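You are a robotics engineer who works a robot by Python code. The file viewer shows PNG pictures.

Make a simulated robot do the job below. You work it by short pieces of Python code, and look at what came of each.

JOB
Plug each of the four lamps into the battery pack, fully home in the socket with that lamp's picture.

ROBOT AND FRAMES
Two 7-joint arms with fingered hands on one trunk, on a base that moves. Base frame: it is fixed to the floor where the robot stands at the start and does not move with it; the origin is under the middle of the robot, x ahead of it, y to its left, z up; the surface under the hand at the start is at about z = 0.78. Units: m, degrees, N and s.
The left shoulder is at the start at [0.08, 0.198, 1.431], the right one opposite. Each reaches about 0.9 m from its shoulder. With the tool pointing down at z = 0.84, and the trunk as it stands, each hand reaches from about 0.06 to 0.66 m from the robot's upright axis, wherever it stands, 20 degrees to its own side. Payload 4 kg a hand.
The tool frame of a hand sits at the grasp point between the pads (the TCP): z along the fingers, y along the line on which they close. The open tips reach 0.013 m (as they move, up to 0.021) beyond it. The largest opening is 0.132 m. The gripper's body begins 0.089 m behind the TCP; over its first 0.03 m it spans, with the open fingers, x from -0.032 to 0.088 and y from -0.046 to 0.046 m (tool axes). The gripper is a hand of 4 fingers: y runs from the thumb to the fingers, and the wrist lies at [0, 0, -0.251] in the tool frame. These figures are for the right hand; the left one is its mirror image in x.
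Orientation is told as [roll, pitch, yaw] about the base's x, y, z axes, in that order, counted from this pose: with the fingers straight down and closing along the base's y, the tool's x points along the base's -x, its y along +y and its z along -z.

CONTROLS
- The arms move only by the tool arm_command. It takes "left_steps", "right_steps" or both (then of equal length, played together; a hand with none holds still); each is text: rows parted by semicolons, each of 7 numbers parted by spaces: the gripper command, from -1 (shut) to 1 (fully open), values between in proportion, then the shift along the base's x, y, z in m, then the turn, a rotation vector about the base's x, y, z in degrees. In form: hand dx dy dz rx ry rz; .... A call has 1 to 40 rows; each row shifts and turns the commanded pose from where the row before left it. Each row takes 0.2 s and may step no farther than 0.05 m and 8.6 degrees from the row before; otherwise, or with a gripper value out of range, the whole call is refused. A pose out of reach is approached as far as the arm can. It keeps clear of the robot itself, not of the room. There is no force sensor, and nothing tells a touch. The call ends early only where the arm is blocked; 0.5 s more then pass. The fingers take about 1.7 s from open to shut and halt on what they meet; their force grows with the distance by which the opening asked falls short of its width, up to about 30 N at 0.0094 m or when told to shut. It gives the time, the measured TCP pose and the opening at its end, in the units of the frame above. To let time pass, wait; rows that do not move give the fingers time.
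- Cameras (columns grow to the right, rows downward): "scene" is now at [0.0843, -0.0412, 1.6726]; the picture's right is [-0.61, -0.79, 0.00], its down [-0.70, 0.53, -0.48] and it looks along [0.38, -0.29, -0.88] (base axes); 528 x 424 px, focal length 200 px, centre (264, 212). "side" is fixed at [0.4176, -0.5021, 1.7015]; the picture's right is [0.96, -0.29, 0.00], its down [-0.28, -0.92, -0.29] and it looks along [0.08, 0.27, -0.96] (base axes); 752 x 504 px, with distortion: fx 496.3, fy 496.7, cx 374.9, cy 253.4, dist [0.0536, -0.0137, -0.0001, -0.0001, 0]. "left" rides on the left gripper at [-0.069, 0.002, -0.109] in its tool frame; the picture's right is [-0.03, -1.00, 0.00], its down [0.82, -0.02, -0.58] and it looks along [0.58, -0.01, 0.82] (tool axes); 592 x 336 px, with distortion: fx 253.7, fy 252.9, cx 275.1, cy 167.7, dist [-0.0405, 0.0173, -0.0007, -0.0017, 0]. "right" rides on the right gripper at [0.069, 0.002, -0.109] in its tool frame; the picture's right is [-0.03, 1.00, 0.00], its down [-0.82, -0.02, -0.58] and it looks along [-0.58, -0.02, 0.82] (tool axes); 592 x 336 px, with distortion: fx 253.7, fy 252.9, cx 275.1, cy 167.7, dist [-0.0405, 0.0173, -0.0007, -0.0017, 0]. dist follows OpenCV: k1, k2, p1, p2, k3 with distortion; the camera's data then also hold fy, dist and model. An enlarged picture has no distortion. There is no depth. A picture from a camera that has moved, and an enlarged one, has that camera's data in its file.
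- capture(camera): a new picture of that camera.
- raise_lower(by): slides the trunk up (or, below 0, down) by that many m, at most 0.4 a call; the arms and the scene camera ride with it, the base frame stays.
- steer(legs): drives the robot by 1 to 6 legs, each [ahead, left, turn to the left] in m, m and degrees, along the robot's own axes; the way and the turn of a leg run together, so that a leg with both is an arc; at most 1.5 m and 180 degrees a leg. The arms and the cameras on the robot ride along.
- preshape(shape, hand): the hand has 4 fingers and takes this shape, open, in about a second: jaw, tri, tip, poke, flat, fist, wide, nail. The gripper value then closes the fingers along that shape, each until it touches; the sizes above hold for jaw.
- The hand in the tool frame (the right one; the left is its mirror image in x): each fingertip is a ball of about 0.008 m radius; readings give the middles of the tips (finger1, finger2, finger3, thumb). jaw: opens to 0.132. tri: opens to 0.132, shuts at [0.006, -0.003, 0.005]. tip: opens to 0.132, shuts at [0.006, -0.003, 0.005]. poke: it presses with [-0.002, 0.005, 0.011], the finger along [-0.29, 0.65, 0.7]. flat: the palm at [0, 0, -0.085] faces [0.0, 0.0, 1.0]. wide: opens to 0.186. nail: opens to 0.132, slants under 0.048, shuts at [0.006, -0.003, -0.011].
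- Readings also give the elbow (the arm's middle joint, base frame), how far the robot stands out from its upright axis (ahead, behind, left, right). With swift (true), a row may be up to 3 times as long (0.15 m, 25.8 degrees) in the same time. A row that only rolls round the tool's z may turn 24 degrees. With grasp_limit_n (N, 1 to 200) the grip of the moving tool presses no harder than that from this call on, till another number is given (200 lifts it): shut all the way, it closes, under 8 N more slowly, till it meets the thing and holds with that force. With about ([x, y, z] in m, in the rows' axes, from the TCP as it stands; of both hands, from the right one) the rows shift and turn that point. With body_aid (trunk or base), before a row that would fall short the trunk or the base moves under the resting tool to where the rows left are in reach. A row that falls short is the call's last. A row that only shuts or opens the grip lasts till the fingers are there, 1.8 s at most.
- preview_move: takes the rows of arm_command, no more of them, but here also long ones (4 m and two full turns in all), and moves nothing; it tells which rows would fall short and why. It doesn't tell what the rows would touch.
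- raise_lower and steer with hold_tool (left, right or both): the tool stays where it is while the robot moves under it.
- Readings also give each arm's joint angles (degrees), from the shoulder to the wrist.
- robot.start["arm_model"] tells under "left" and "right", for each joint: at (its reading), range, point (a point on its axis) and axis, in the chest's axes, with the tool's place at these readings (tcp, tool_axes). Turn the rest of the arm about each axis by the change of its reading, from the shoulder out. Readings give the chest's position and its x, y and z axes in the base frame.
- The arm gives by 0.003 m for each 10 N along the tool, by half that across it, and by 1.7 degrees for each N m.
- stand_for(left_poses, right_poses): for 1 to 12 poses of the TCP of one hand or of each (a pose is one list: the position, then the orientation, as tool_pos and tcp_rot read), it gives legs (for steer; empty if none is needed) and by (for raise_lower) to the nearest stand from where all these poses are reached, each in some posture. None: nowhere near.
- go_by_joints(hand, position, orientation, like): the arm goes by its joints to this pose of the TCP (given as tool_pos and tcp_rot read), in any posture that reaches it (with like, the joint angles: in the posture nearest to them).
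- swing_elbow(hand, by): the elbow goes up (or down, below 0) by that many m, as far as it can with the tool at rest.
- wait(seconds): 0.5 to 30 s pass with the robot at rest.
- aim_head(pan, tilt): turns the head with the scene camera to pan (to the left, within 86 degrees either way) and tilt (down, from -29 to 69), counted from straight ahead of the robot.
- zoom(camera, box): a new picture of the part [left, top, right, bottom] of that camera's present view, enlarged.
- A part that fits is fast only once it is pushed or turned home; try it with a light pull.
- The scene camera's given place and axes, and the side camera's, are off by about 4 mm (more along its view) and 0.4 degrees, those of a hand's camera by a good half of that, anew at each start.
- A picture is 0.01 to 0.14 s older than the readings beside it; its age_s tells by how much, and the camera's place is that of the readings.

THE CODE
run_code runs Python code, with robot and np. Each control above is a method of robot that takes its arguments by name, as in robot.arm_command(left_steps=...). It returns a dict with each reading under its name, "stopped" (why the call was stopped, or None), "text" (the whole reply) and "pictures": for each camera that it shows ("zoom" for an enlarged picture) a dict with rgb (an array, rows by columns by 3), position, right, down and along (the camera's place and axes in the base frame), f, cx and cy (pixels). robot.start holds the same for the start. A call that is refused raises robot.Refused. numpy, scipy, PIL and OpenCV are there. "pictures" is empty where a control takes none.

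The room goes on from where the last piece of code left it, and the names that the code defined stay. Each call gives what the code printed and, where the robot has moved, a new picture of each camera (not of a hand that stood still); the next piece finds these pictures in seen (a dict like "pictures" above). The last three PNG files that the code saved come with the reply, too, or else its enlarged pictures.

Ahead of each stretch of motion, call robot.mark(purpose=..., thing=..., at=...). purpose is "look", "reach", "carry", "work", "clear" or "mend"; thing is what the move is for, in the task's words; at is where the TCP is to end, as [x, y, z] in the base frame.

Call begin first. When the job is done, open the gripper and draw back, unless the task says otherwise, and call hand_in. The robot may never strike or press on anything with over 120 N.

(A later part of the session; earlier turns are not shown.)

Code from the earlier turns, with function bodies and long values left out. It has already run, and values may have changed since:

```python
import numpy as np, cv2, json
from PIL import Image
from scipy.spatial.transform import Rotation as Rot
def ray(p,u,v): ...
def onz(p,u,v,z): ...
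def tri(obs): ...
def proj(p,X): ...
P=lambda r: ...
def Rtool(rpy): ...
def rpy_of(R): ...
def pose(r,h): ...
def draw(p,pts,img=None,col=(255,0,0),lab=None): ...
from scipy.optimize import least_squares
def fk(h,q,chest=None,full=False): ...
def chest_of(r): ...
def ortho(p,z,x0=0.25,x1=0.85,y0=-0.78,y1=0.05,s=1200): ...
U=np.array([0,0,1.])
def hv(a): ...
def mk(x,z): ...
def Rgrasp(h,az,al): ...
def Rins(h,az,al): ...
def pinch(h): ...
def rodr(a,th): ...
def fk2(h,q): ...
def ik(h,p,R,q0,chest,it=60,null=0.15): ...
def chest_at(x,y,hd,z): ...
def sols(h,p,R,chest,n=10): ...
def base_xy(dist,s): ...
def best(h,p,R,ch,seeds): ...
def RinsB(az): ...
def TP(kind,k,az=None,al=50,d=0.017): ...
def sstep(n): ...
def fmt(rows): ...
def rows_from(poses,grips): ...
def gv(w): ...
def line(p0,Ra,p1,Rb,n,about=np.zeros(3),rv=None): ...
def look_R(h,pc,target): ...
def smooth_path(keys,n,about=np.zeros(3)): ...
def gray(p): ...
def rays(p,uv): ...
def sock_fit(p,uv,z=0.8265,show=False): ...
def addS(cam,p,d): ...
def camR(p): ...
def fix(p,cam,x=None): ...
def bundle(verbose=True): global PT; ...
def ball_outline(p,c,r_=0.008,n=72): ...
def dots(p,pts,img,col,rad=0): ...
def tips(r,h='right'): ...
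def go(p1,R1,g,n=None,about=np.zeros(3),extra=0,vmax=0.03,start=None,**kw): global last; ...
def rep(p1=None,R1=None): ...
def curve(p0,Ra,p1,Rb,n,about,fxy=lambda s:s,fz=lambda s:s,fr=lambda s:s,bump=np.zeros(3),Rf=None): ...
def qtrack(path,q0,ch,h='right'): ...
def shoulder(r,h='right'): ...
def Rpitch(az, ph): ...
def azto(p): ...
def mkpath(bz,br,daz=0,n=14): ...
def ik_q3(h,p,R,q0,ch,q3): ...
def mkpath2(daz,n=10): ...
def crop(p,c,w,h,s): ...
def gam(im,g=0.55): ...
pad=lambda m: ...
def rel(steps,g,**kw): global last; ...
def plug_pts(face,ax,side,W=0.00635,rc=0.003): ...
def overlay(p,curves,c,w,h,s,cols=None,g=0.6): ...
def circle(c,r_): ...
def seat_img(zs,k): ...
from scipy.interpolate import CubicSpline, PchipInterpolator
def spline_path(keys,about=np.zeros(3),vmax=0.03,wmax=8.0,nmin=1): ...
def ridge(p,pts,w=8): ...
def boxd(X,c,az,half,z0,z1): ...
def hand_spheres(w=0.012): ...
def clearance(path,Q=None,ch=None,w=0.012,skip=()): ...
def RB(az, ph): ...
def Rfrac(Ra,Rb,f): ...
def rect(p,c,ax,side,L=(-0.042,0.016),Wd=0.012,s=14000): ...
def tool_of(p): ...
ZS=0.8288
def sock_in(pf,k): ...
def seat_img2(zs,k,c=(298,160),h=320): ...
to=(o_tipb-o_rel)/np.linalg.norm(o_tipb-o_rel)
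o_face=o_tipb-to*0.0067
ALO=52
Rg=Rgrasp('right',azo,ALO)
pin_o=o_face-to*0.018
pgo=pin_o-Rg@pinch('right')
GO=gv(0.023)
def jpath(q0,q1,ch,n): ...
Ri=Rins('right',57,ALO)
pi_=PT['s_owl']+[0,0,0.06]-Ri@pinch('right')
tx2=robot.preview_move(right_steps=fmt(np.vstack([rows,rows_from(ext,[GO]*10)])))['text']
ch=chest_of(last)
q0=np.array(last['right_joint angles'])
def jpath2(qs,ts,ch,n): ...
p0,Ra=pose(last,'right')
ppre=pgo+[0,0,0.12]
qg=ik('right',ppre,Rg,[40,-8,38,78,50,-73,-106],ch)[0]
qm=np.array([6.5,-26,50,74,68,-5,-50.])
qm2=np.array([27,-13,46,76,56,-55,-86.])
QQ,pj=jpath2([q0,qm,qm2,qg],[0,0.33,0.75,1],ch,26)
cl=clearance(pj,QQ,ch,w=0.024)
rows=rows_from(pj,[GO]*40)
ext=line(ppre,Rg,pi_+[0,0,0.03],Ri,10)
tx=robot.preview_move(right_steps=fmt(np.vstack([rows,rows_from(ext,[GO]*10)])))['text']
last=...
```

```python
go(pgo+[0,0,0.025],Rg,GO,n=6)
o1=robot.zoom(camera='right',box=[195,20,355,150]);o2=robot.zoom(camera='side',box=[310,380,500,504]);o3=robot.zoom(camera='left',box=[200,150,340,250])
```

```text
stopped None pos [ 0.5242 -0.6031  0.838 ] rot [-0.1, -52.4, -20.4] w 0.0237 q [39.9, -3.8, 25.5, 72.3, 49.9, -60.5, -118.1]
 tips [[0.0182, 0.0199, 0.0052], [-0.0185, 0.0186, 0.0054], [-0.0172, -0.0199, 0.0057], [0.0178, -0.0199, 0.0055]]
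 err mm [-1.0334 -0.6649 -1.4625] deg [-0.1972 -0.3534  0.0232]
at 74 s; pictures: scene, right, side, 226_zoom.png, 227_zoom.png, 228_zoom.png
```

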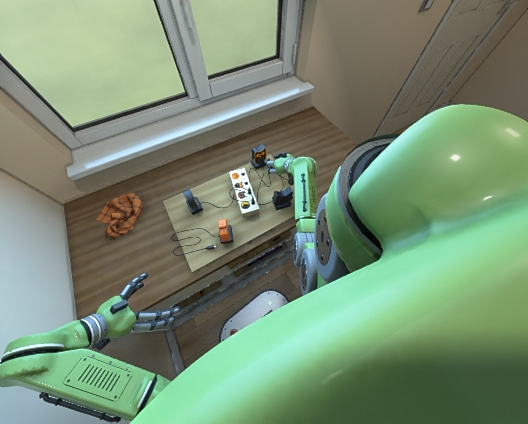

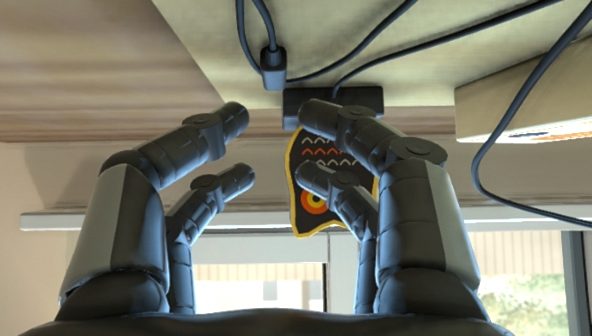

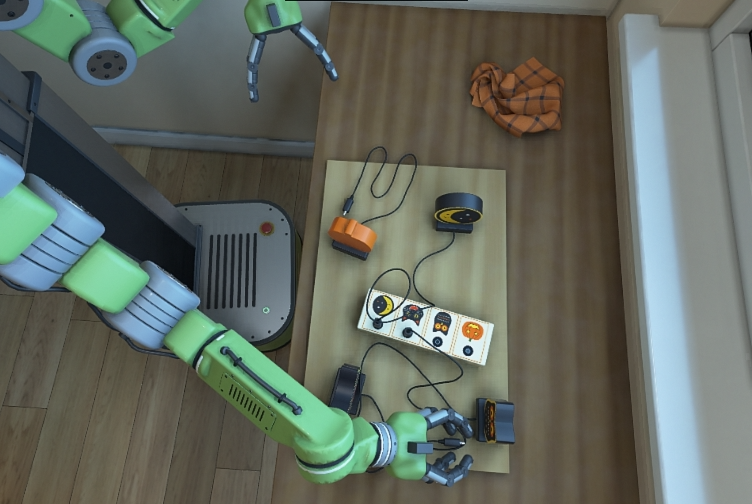

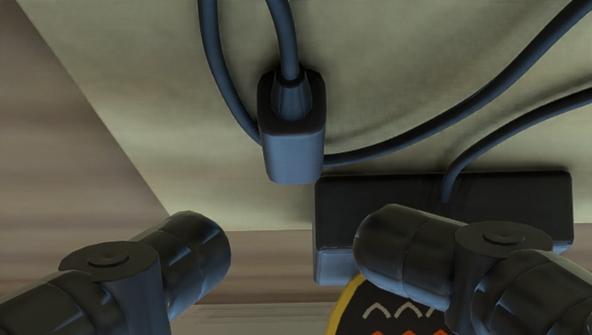

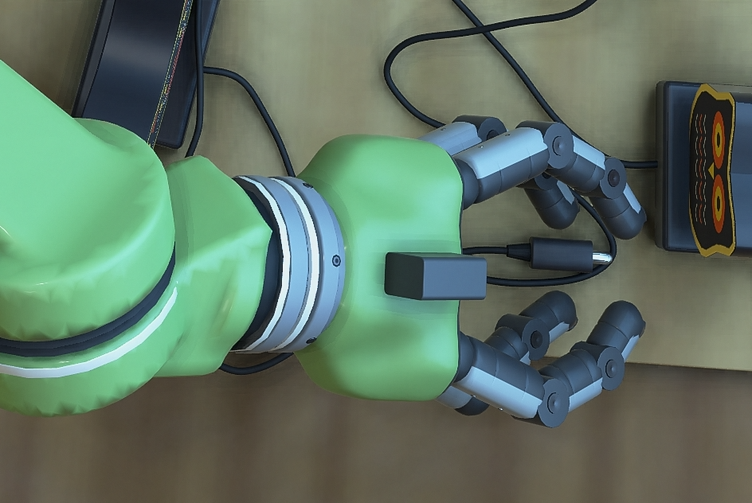

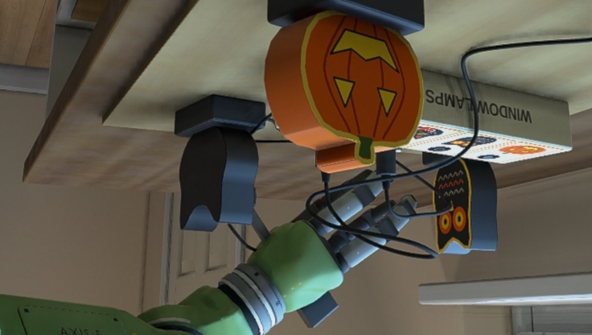

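```python
pf=fix(P(o1),'right');p_,R_=tool_of(P(o1))
Image.fromarray(overlay(pf,plug_pts(o_face,to,np.cross(U,to))[:4]+[ball_outline(pf,c) for c in tips(last)],(292,170),260,250,3,[(255,0,0)]*4+[(0,255,0)]*4)).save('a.png')
ps=fix(P(o2),'side')
Image.fromarray(overlay(ps,plug_pts(o_face,to,np.cross(U,to))[:4]+[ball_outline(ps,c) for c in tips(last)],(570,260),220,220,4,[(255,0,0)]*4+[(0,255,0)]*4)).save('b.png')
p0,Ra=pose(last,'right');print(p0-p_, (pin_o-(p0+Ra@pinch('right')))*1000)
```

```text
[-0.0004 -0.0013 -0.002 ] [  0.9278   0.7271 -23.4881]
at 74 s; pictures: a.png, b.png
```

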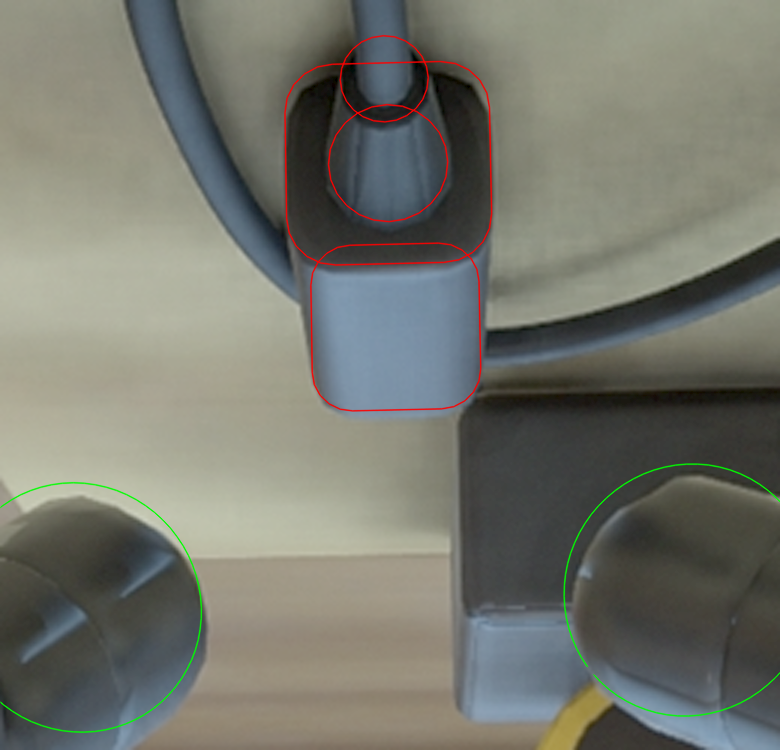

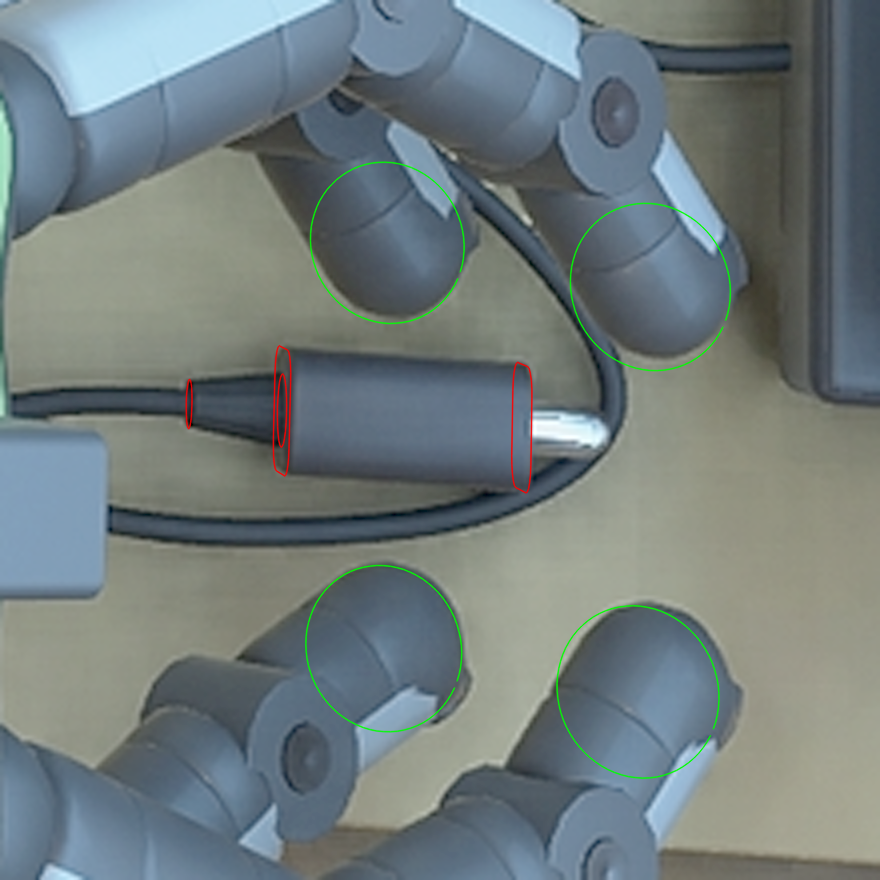

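```python
rel([[0.0005,0.0004,-0.010],[0.0003,0.0003,-0.009],[0,0,-0.0052]],GO)
o4=robot.zoom(camera='right',box=[225,75,325,145])
p0,Ra=pose(last,'right');print((pin_o-(p0+Ra@pinch('right')))*1000)
```

```text
stopped None pos [ 0.5255 -0.6012  0.8165] rot [-0.2, -52.4, -20.4] w 0.0237 q [39.7, -2.2, 22.7, 69.5, 50.4, -56.4, -122.0]
 tips [[0.0182, 0.0199, 0.0052], [-0.0185, 0.0186, 0.0054], [-0.0172, -0.0199, 0.0057], [0.0178, -0.0199, 0.0055]]
[-0.3692 -1.1648 -1.9881]
at 74 s; pictures: scene, right, side, 231_zoom.png
```

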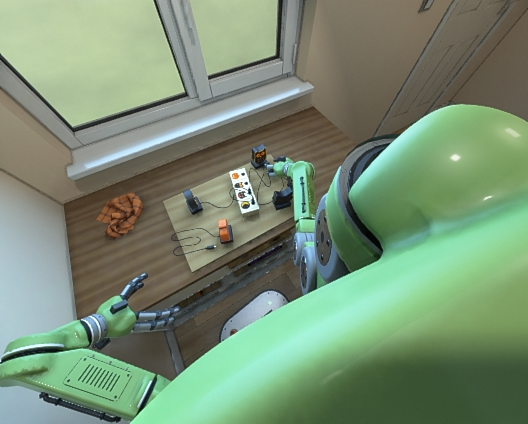

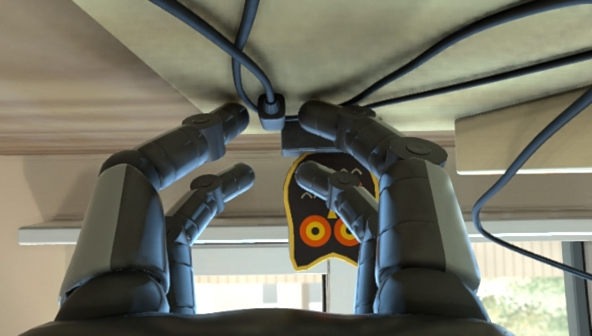

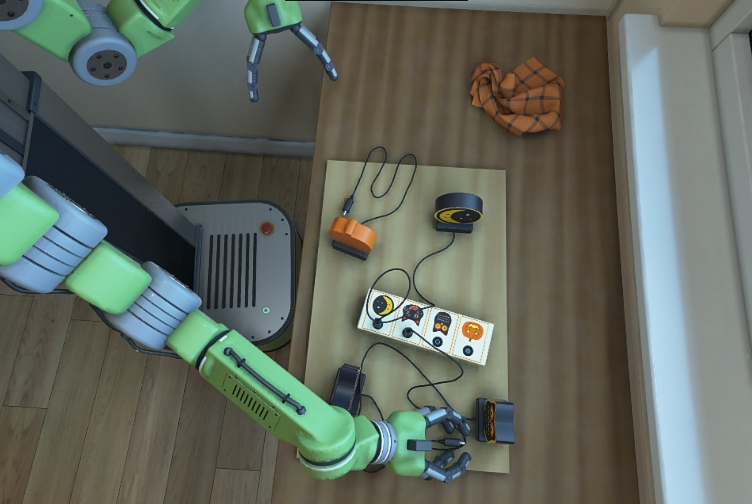

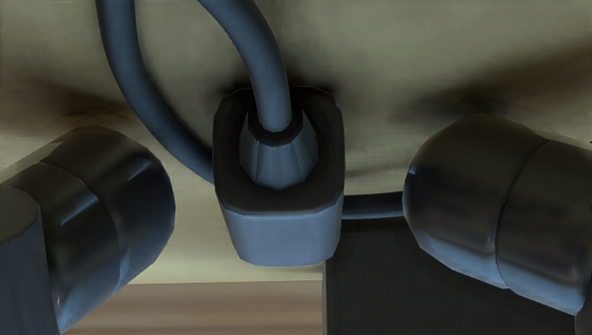

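```python
d=-np.cross(U,to)*0.0006
last=robot.arm_command(right_steps=fmt([[GO,d[0],d[1],-0.0015,0,0,0],[-1,0,0,0,0,0,0],[-1,0,0,0,0,0,0],[-1,0,0,0,0,0,0]]),grasp_limit_n=20);rep()
o5=robot.zoom(camera='right',box=[225,75,325,145]);o6=robot.zoom(camera='side',box=[425,420,485,470])
Image.fromarray(gam(P(o5)['rgb'],0.5)).save('a.png');Image.fromarray(gam(P(o6)['rgb'],0.7)).save('b.png')
```

```text
stopped None pos [ 0.5251 -0.6016  0.8161] rot [0.0, -52.5, -20.5] w 0.0021 q [39.8, -2.0, 22.6, 69.4, 50.6, -56.4, -122.2]
 tips [[0.0178, 0.0148, 0.0047], [-0.0185, 0.0041, 0.0069], [-0.0179, -0.0057, 0.0068], [0.0176, -0.0107, 0.0047]]
at 76 s; pictures: scene, right, side, a.png, b.png
```

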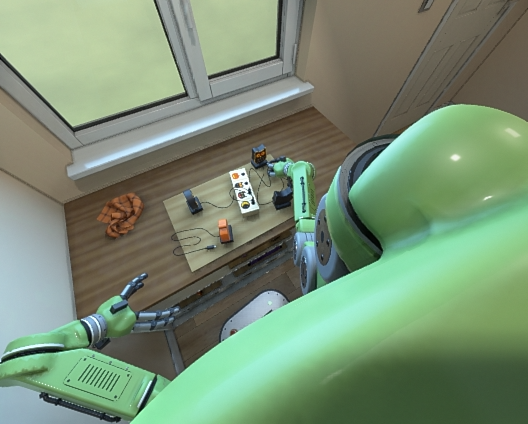

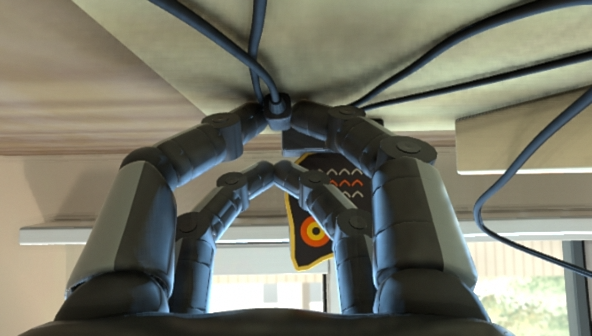

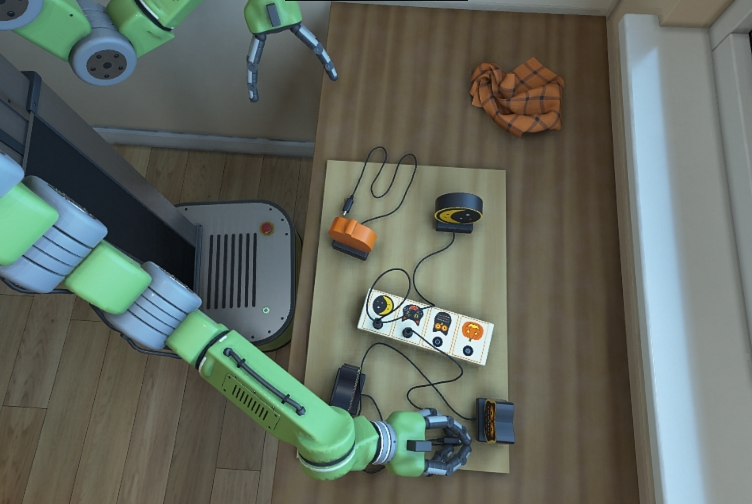

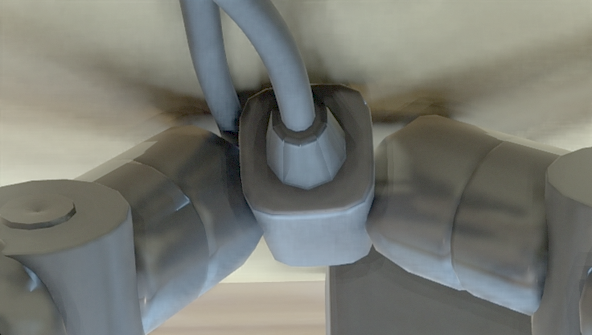

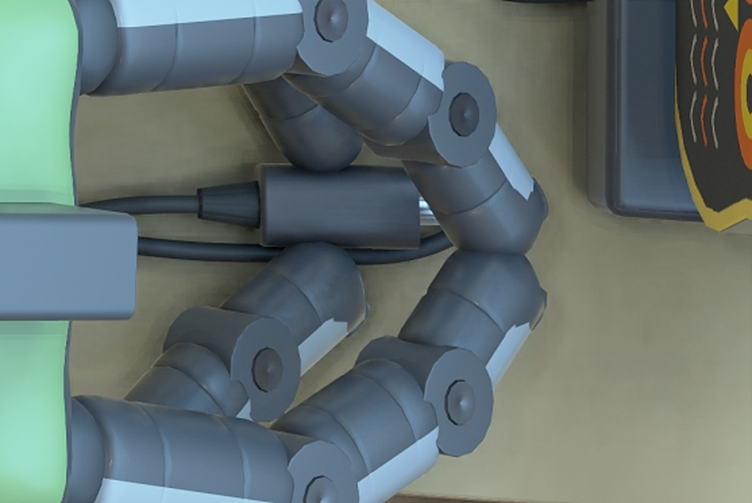

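```python
robot.mark(purpose='carry',thing='plug of the owl lamp',at=[0.55,-0.44,0.87])
rel([[0,0,0.005],[0,0,0.008],[0,0,0.008],[0,0,0.010]],-1)
o7=robot.zoom(camera='right',box=[225,75,325,145]);o8=robot.zoom(camera='side',box=[425,420,485,470])
Image.fromarray(gam(P(o7)['rgb'],0.5)).save('a.png');Image.fromarray(gam(P(o8)['rgb'],0.7)).save('b.png')
```

```text
stopped None pos [ 0.5267 -0.6016  0.8431] rot [-0.3, -52.3, -20.3] w 0.0012 q [39.7, -4.2, 26.2, 72.9, 49.5, -61.4, -116.7]
 tips [[0.0178, 0.0133, 0.0047], [-0.0177, 0.0042, 0.0057], [-0.017, -0.0057, 0.0061], [0.0181, -0.0096, 0.0052]]
at 77 s; pictures: scene, right, side, a.png, b.png
```

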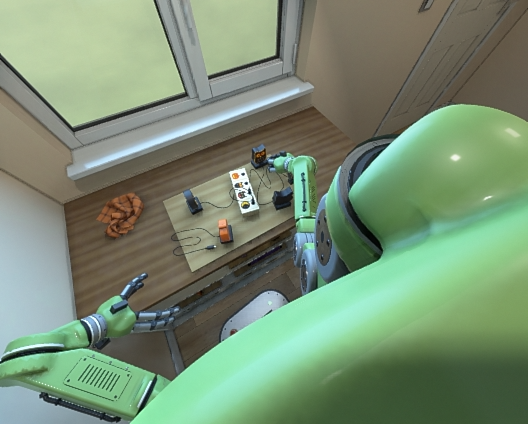

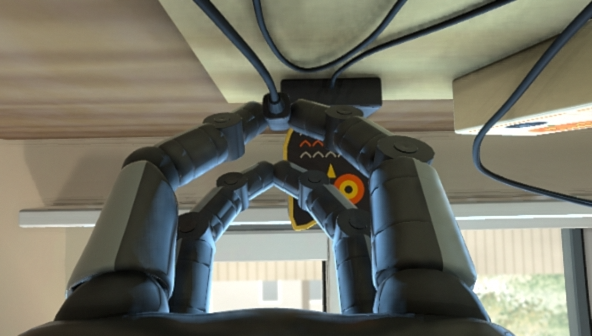

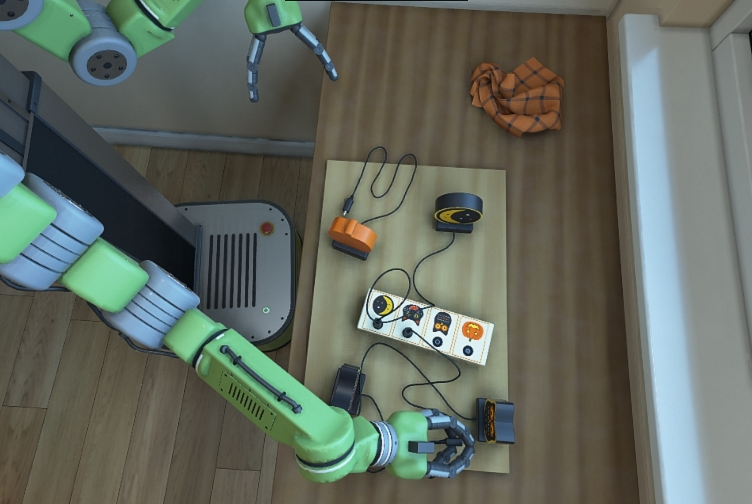

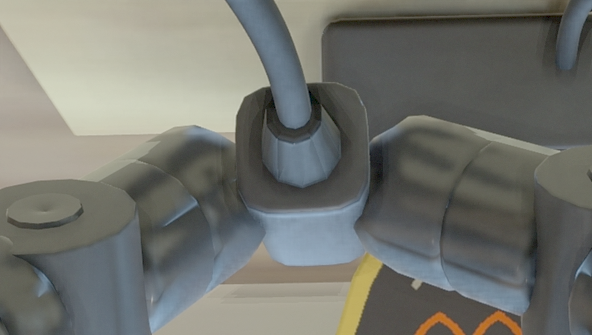

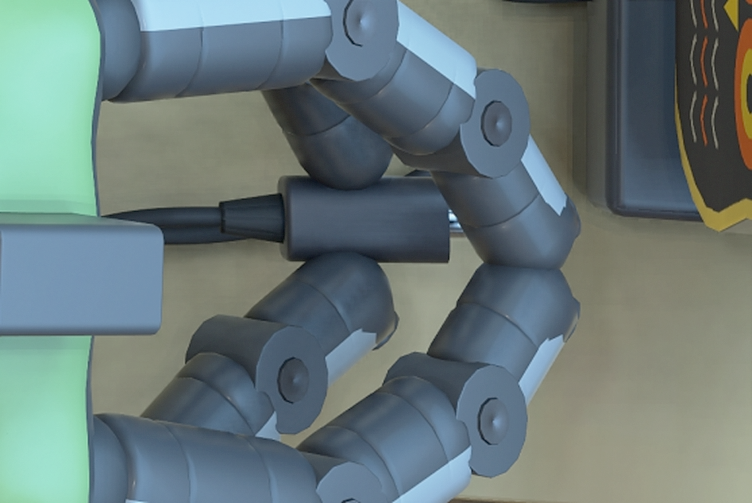

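```python
pf=fix(P(o7),'right');ps=fix(P(o8),'side');p_,R_=tool_of(P(o7))
rear,e=tri([(pf,303,147),(ps,284,218)]);print(rear,e,R_.T@(rear-p_))
fr,e=tri([(pf,308,199),(ps,444,220.5)]);print(fr,e,R_.T@(fr-p_),np.linalg.norm(fr-rear))
axO=R_.T@(fr-rear);axO/=np.linalg.norm(axO);print('axis in tool',axO,np.degrees(np.arctan2(axO[2],-axO[0])),np.degrees(np.arcsin(axO[1])))
faceO=R_.T@(fr-p_)
c1=robot.zoom(camera='side',box=[390,300,490,410]);c2=robot.zoom(camera='scene',box=[225,150,285,210]);c3=robot.zoom(camera='left',box=[275,175,335,215])
```

```text
[ 0.5111 -0.5954  0.8227] [0.00046901502632145286, 0.00046901502632147433] [0.0267 0.0012 0.0004]
[ 0.5359 -0.6038  0.8213] [0.000913353414555159, 0.0009133534145550632] [0.0118 0.002  0.022 ] 0.026202988852426883
axis in tool [-0.5683  0.0306  0.8222] 55.34737968808058 1.7512669936674423
at 77 s; pictures: 241_zoom.png, 242_zoom.png, 243_zoom.png
```

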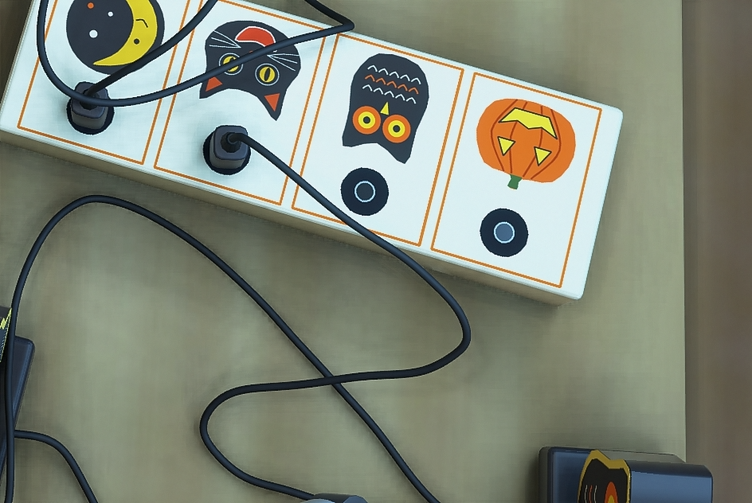

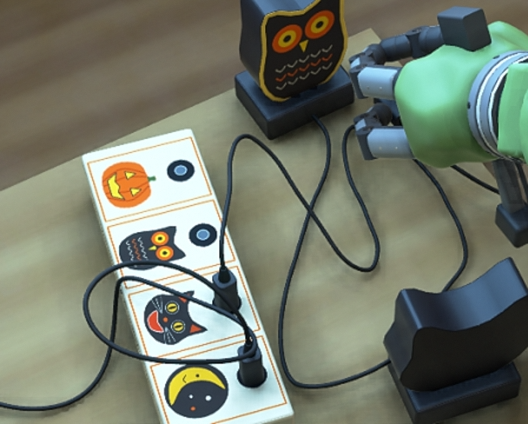

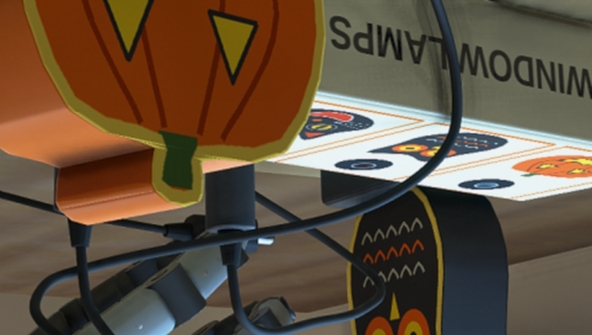

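```python
def axT(al,yaw): 
    a=np.array([-np.cos(np.radians(al)),np.tan(np.radians(yaw)),np.sin(np.radians(al))]);return a/np.linalg.norm(a)
def Rvert(az,a):
    R=Rins('right',az,np.degrees(np.arctan2(a[2],-a[0])));v=R@a;c=np.cross(v,-U)
    return Rot.from_rotvec(c/ max(1e-9,np.linalg.norm(c))*np.arcsin(np.linalg.norm(c))).as_matrix()@R
axO=axT(53,1.8);faceO=np.array([0.011,0.002,0.0205]);tipO=faceO+axO*0.0094
Ri=Rvert(57,axO);hI=hv(57);p0,Ra=pose(last,'right');ch=chest_of(last)
def at(tip,R,tT): return (np.array(tip)-R@tT,R)
t0=p0+Ra@tipO;so=PT['s_owl']
keys=[(p0,Ra),at(t0+[-0.004,0.008,0.075],Rfrac(Ra,Ri,0.10),tipO),at([0.548,-0.495,0.945],Rfrac(Ra,Ri,0.62),tipO),at(so+hI*0.024+[0,0,0.078],Ri,tipO),at(so+hI*0.022+[0,0,0.04],Ri,tipO),at(so+[0,0,0.02],Ri,tipO)]
path=spline_path(keys,about=tipO,vmax=0.022,wmax=7.5);Q=qtrack(path,last['right_joint angles'],ch);print(len(path));print(np.round(Q[::2]))
print(clearance(path,Q,ch,w=0.006))
rowsO=rows_from(path,[-1]*40);print(robot.preview_move(right_steps=fmt(rowsO))['text'][:200])
for p,R in path[::3]: print(np.round(p+R@tipO,3),'plug axis',np.round(R@axO,2),'z',np.round(R[:,2],2))
```

```text
24
[[  39.   -4.   26.   73.   49.  -61. -117.    0.]
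 [  39.   -5.   31.   76.   47.  -69. -104.    0.]
 [  37.   -7.   39.   78.   45.  -82.  -86.    0.]
 [  34.   -5.   45.   74.   45.  -95.  -63.    0.]
 [  32.   -3.   52.   67.   48. -108.  -41.    0.]
 [  30.   -1.   60.   58.   54. -118.  -21.    0.]
 [  29.    0.   67.   46.   60. -124.   -4.    0.]
 [  28.    3.   72.   34.   66. -127.   10.    0.]
 [  28.    5.   74.   24.   71. -127.   22.    0.]
 [  28.    7.   71.   20.   77. -126.   33.    0.]
 [  30.   10.   63.   20.   80. -124.   38.    0.]
 [  31.   13.   54.   23.   77. -121.   32.    0.]]
{'pack': (20, 23, 8), 'catL': (28, 2, 34), 'pumpL': (159, 21, 17), 'moonL': (189, 21, 16), 'owlL': (22, 0, 8), 'table': (29, 0, 24), 'catP': (14, 23, 17), 'catB': (46, 0, 34), 'owlB': (39, 0, 24), 'pumpB': (188, 22, 17), 'moonP': (59, 22, 19)}
every row is in reach
right fingertips at the last pose, as now bent (base frame): [[0.557, -0.449, 0.876], [0.533, -0.466, 0.853], [0.525, -0.461, 0.854], [0.537, -0.436, 0.876]]
[ 0.545 -0.606  0.822] plug axis [ 0.95 -0.32 -0.01] z [ 0.74 -0.28 -0.61]
[ 0.542 -0.602  0.876] plug axis [ 0.91 -0.4  -0.08] z [ 0.69 -0.28 -0.67]
[ 0.542 -0.584  0.915] plug axis [ 0.79 -0.54 -0.28] z [ 0.57 -0.23 -0.79]
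[ 0.544 -0.548  0.935] plug axis [ 0.61 -0.6  -0.52] z [ 0.45 -0.11 -0.89]
[ 0.547 -0.506  0.944] plug axis [ 0.41 -0.54 -0.74] z [ 0.35  0.06 -0.94]
[ 0.553 -0.465  0.94 ] plug axis [ 0.21 -0.38 -0.9 ] z [ 0.29  0.25 -0.92]
[ 0.561 -0.424  0.92 ] plug axis [ 0.05 -0.13 -0.99] z [ 0.29  0.44 -0.85]
[ 0.562 -0.419  0.872] plug axis [ 0. -0. -1.] z [ 0.31  0.52 -0.8 ]
at 77 s; pictures: scene, side
```

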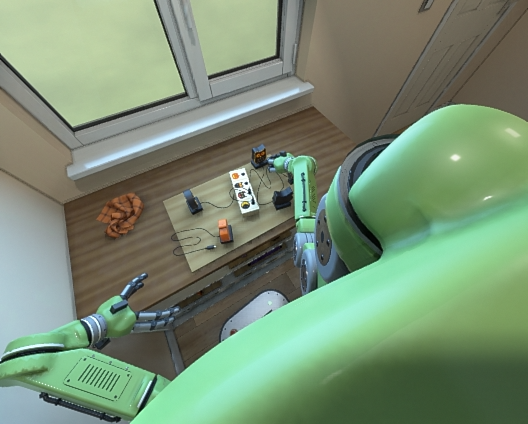

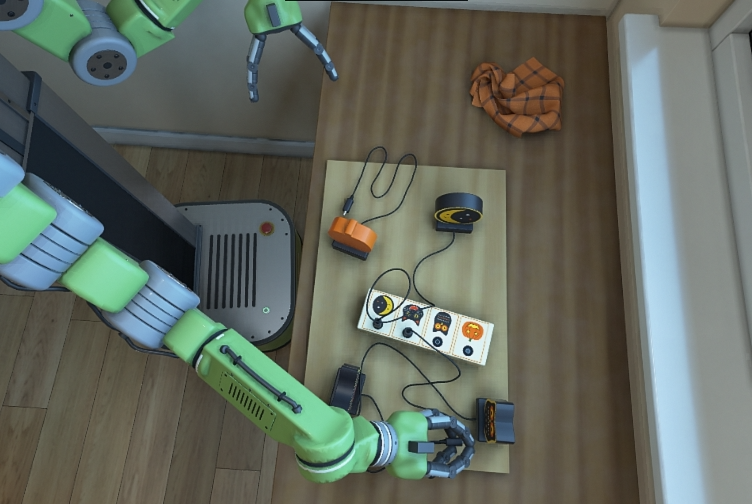

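```python
robot.mark(purpose='carry',thing='plug of the owl lamp',at=path[-1][0].tolist())
last=robot.arm_command(right_steps=fmt(rowsO[:20]));rep(*path[20])
i1=robot.zoom(camera='right',box=[205,55,345,165]);i2=robot.zoom(camera='left',box=[270,170,370,250]);i3=robot.zoom(camera='scene',box=[215,140,295,215])
```

```text
stopped None pos [ 0.5495 -0.4372  0.9139] rot [-2.1, 37.2, -124.3] w 0.0022 q [30.0, 8.8, 63.4, 21.1, 80.8, -125.1, 38.1]
 tips [[0.0178, 0.0133, 0.0047], [-0.0177, 0.0042, 0.0057], [-0.017, -0.0057, 0.0061], [0.0177, -0.009, 0.0047]]
 err mm [-0.3155 -2.2791  0.7279] deg [ 0.1137 -0.2259 -0.0366]
at 82 s; pictures: scene, right, side, 247_zoom.png, 248_zoom.png, 249_zoom.png
```

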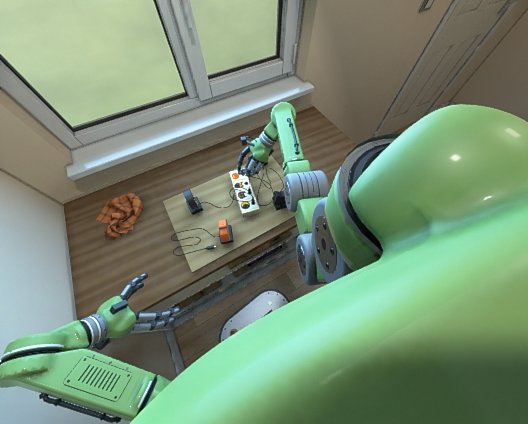

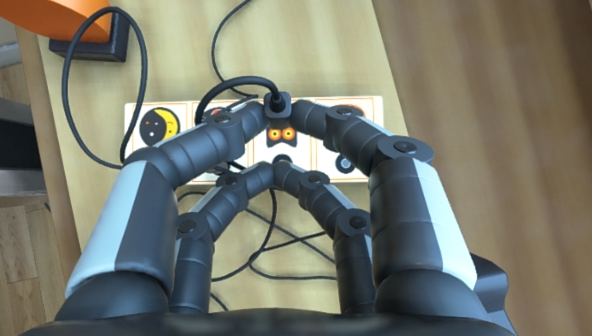

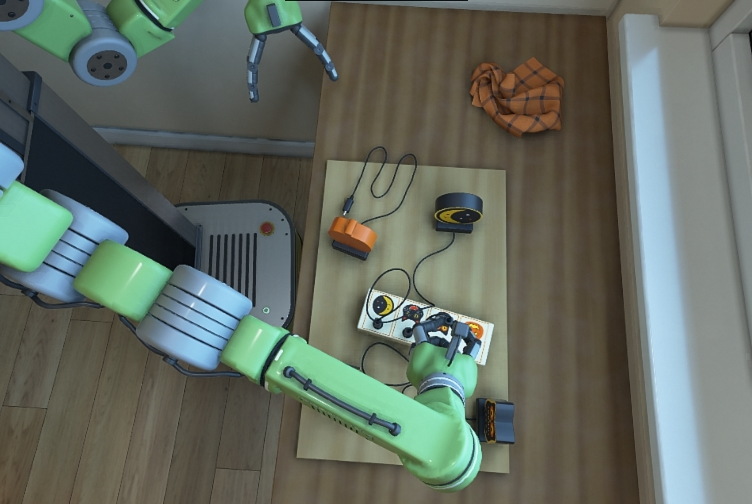

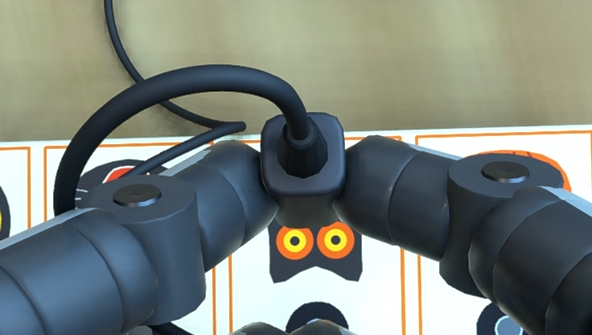

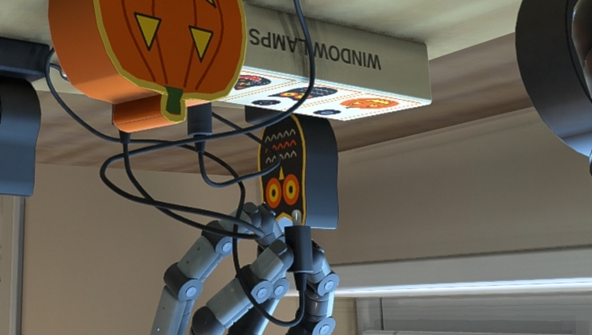

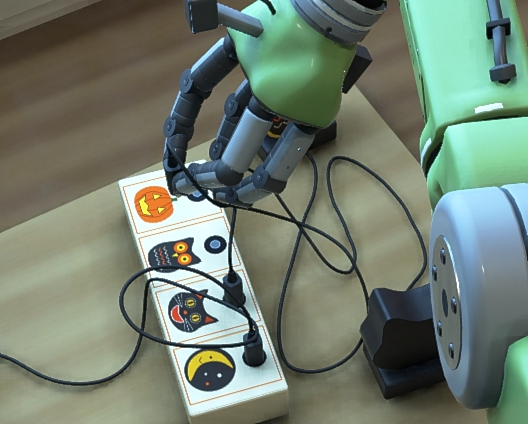

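```python
last=robot.arm_command(right_steps=fmt(rowsO[20:]));rep(*path[-1])
i1=robot.zoom(camera='right',box=[230,75,330,155]);i2=robot.zoom(camera='left',box=[280,175,360,225]);i3=robot.zoom(camera='scene',box=[220,155,270,205])
```

```text
stopped None pos [ 0.5356 -0.4554  0.8688] rot [-1.9, 37.3, -124.0] w 0.0016 q [32.7, 12.6, 53.8, 21.1, 77.1, -120.2, 29.5]
 tips [[0.0178, 0.0133, 0.0047], [-0.0177, 0.0042, 0.0057], [-0.017, -0.0057, 0.0061], [0.0178, -0.0103, 0.0045]]
 err mm [-1.321  -0.6233  0.7656] deg [ 0.1075 -0.4136  0.1425]
at 83 s; pictures: scene, right, side, 252_zoom.png, 253_zoom.png, 254_zoom.png
```

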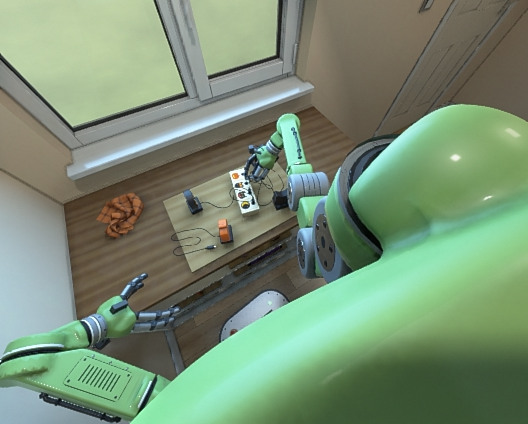

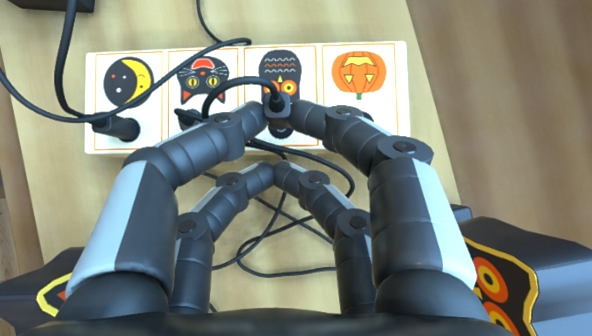

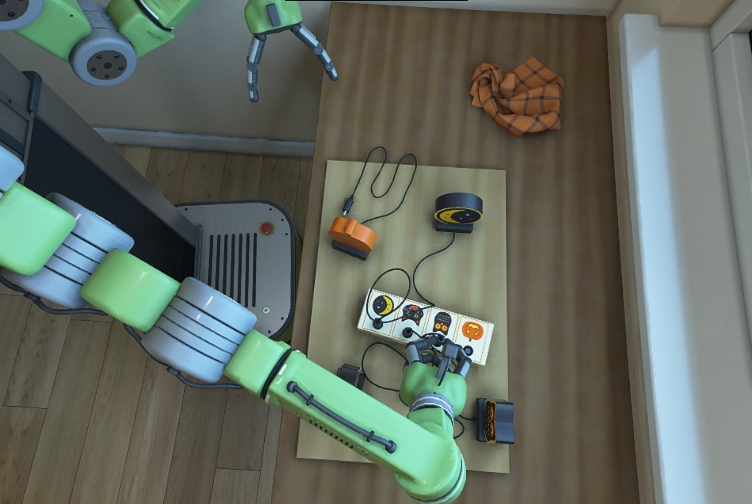

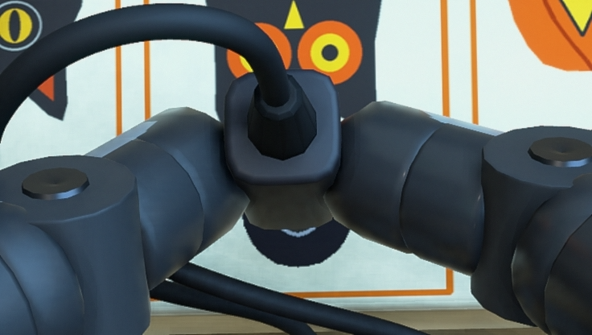

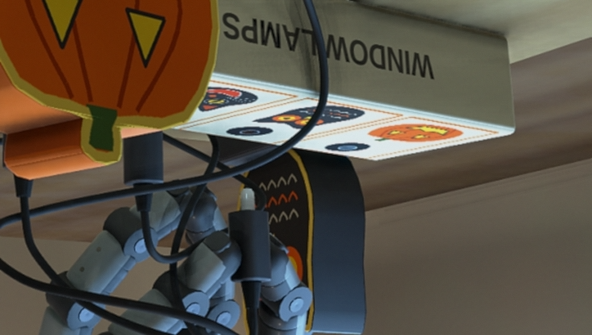

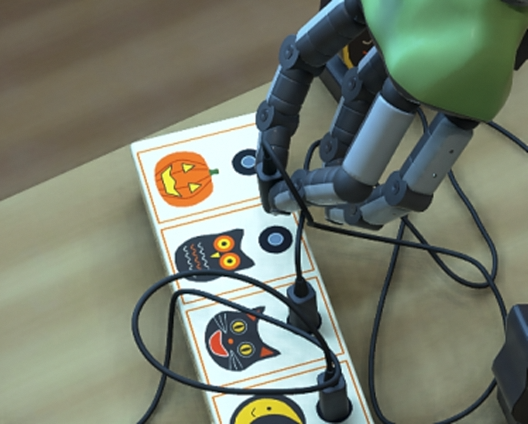

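```python
a,o1_=crop(P(i1),(290,170),200,240,4);b,o2_=crop(P(i2),(250,215),110,200,5);print(o1_,o2_)
Image.fromarray(gam(a,0.5)).save('a.png');Image.fromarray(gam(b,0.6)).save('b.png')
pr_=fix(P(i1),'right');pl_=fix(P(i2),'left')
print(sock_fit(pr_,proj(pr_,so)[0],ZS),proj(pr_,so));print(sock_fit(pl_,proj(pl_,so)[0],ZS),proj(pl_,so))
```

```text
(190, 50) (195, 115)
(array([297.8961, 212.5806]), np.float64(0.009011734164770864), 24) [[304.106  209.5683]]
(array([249.6777, 131.3743]), np.float64(0.008905024653638046), 60) [[251.1182 132.546 ]]
at 83 s; pictures: a.png, b.png
```

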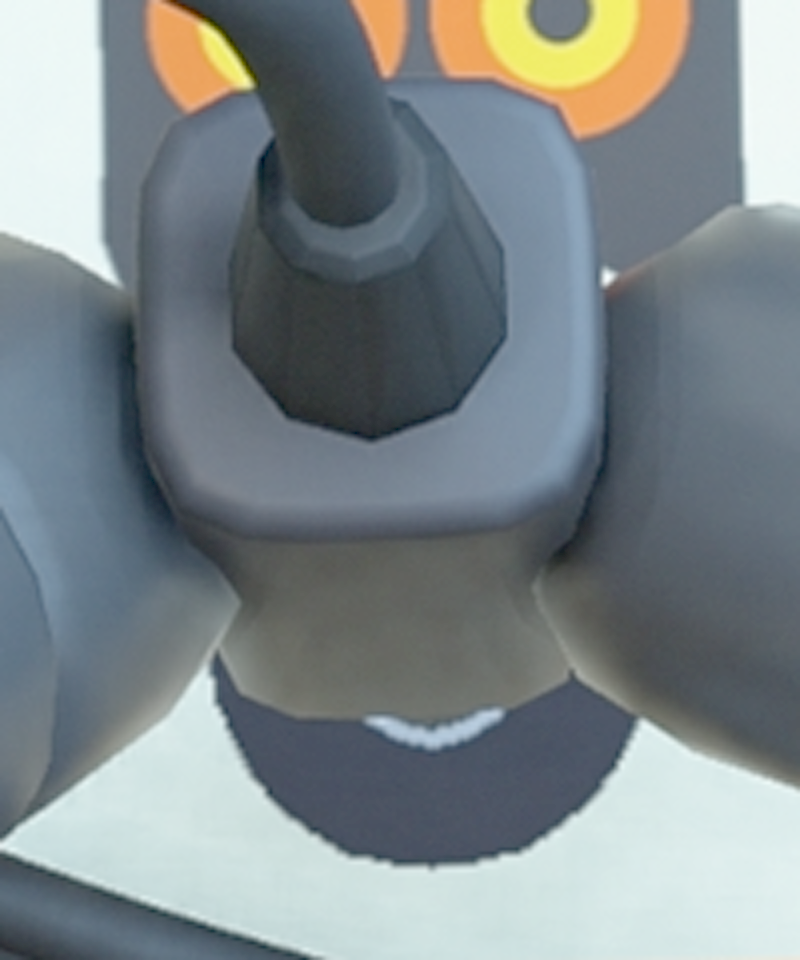

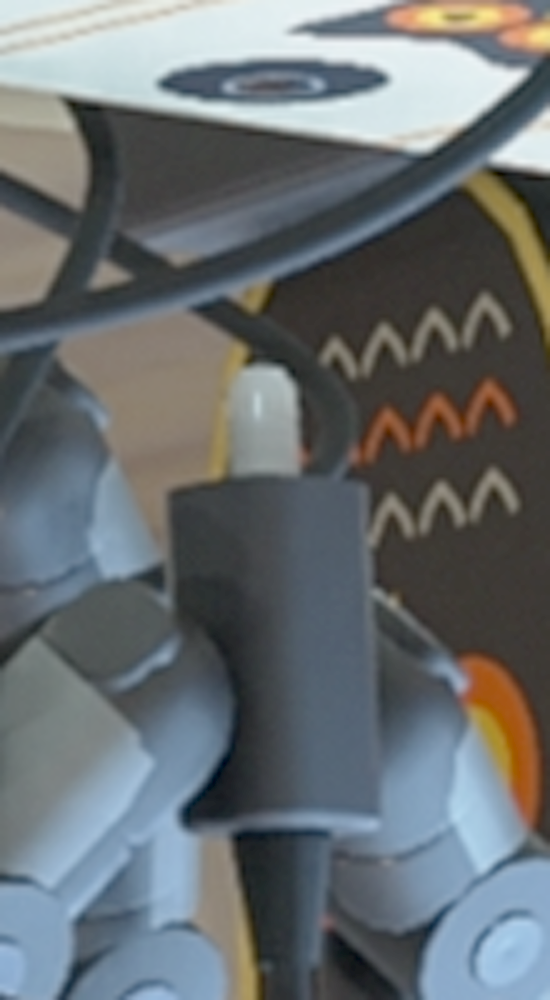

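```python
def anchor(pf,k):
    q=sock_fit(pf,proj(pf,PT['s_'+k])[0],ZS)[0];o,d=ray(pf,*q);X=PT['s_'+k];g=dict(pf)
    g['position']=o+((X-o)-d*((X-o)@d));return g
def fit_plug(obs,k,h_):
    so_=PT['s_'+k]
    def parts(x):
        ax=np.array([x[3],x[4],-1.]);ax/=np.linalg.norm(ax);f=so_+x[:3];nb=-h_+ax*(h_@ax);nb/=np.linalg.norm(nb)
        return dict(face=f,ball=f+ax*0.0067,rear=f-ax*0.0258,relend=f-ax*0.0358,edge=f+nb*0.00635),ax
    def res(x):
        pts,_=parts(x);r_=[]
        for p,name,q in obs:
            X=pts[name];r_+=list((proj(p,X)[0]-q)*np.linalg.norm(X-p['position'])/p['f']*1000)
        return np.array(r_)
    s=least_squares(res,[0,0,0.03,0,0],x_scale=[.001,.001,.001,.03,.03]);pts,ax=parts(s.x)
    print('res',np.round(s.fun,2));print('ball',(pts['ball']-so_)*1000,'tilt deg (h,left)',np.degrees([ax@h_,ax@np.cross(U,h_)]));return pts,ax
ar,al_=anchor(pr_,'owl'),anchor(pl_,'owl')
U1=lambda x,y:np.array([190+x/4,50+y/4]);U2=lambda x,y:np.array([195+x/5,115+y/5])
pts,ax=fit_plug([(ar,'edge',U1(403,717)),(ar,'rear',U1(371,302)),(ar,'relend',U1(350,192)),(al_,'ball',U2(264,398)),(al_,'face',U2(268,490)),(al_,'rear',U2(281,820))],'owl',hI)
p0,Ra=pose(last,'right');print('ball in tool',Ra.T@(pts['ball']-p0))
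print('front tips rel socket (h,left,z)',[(np.round(np.array([(t_-so)@hI,(t_-so)@np.cross(U,hI),(t_-so)[2]])*1000,1)) for t_ in tips(last)])
```

```text
res [ 0.18 -0.13 -0.    0.02  0.08 -0.13 -0.04  0.05 -0.11 -0.38 -0.2   0.29]
ball [-1.3739 -1.6737 24.5226] tilt deg (h,left) [-0.4963 -0.5539]
ball in tool [0.0067 0.0027 0.0245]
front tips rel socket (h,left,z) [array([ -5.3, -11. ,  46.7]), array([-33. ,  -1.4,  24.6]), array([-32.2,   8.5,  25. ]), array([-5.5, 12.6, 47.5])]
at 83 s; pictures: none, as the robot has not moved
```

```python
dl=so-pts['ball'];dz=dl[2]+0.00275+0.002
rel([[dl[0]*.6,dl[1]*.6,dz*.35],[dl[0]*.3,dl[1]*.3,dz*.35],[dl[0]*.1,dl[1]*.1,dz*.2],[0,0,dz*.1]],-1)
i1=robot.zoom(camera='right',box=[230,75,330,155]);i2=robot.zoom(camera='left',box=[280,175,360,225])
a,o1_=crop(P(i1),(290,170),200,240,4);b,o2_=crop(P(i2),(250,170),110,200,5);print(o1_,o2_)
Image.fromarray(gam(a,0.5)).save('a.png');Image.fromarray(gam(b,0.6)).save('b.png')
```

```text
stopped None pos [ 0.5377 -0.4542  0.8495] rot [-1.9, 37.2, -124.0] w 0.0016 q [32.3, 14.1, 49.7, 21.3, 75.1, -117.0, 26.4]
 tips [[0.0178, 0.0133, 0.0047], [-0.0177, 0.0042, 0.0057], [-0.017, -0.0057, 0.0061], [0.0178, -0.0103, 0.0045]]
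(190, 50) (195, 70)
at 84 s; pictures: scene, right, side, a.png, b.png
```

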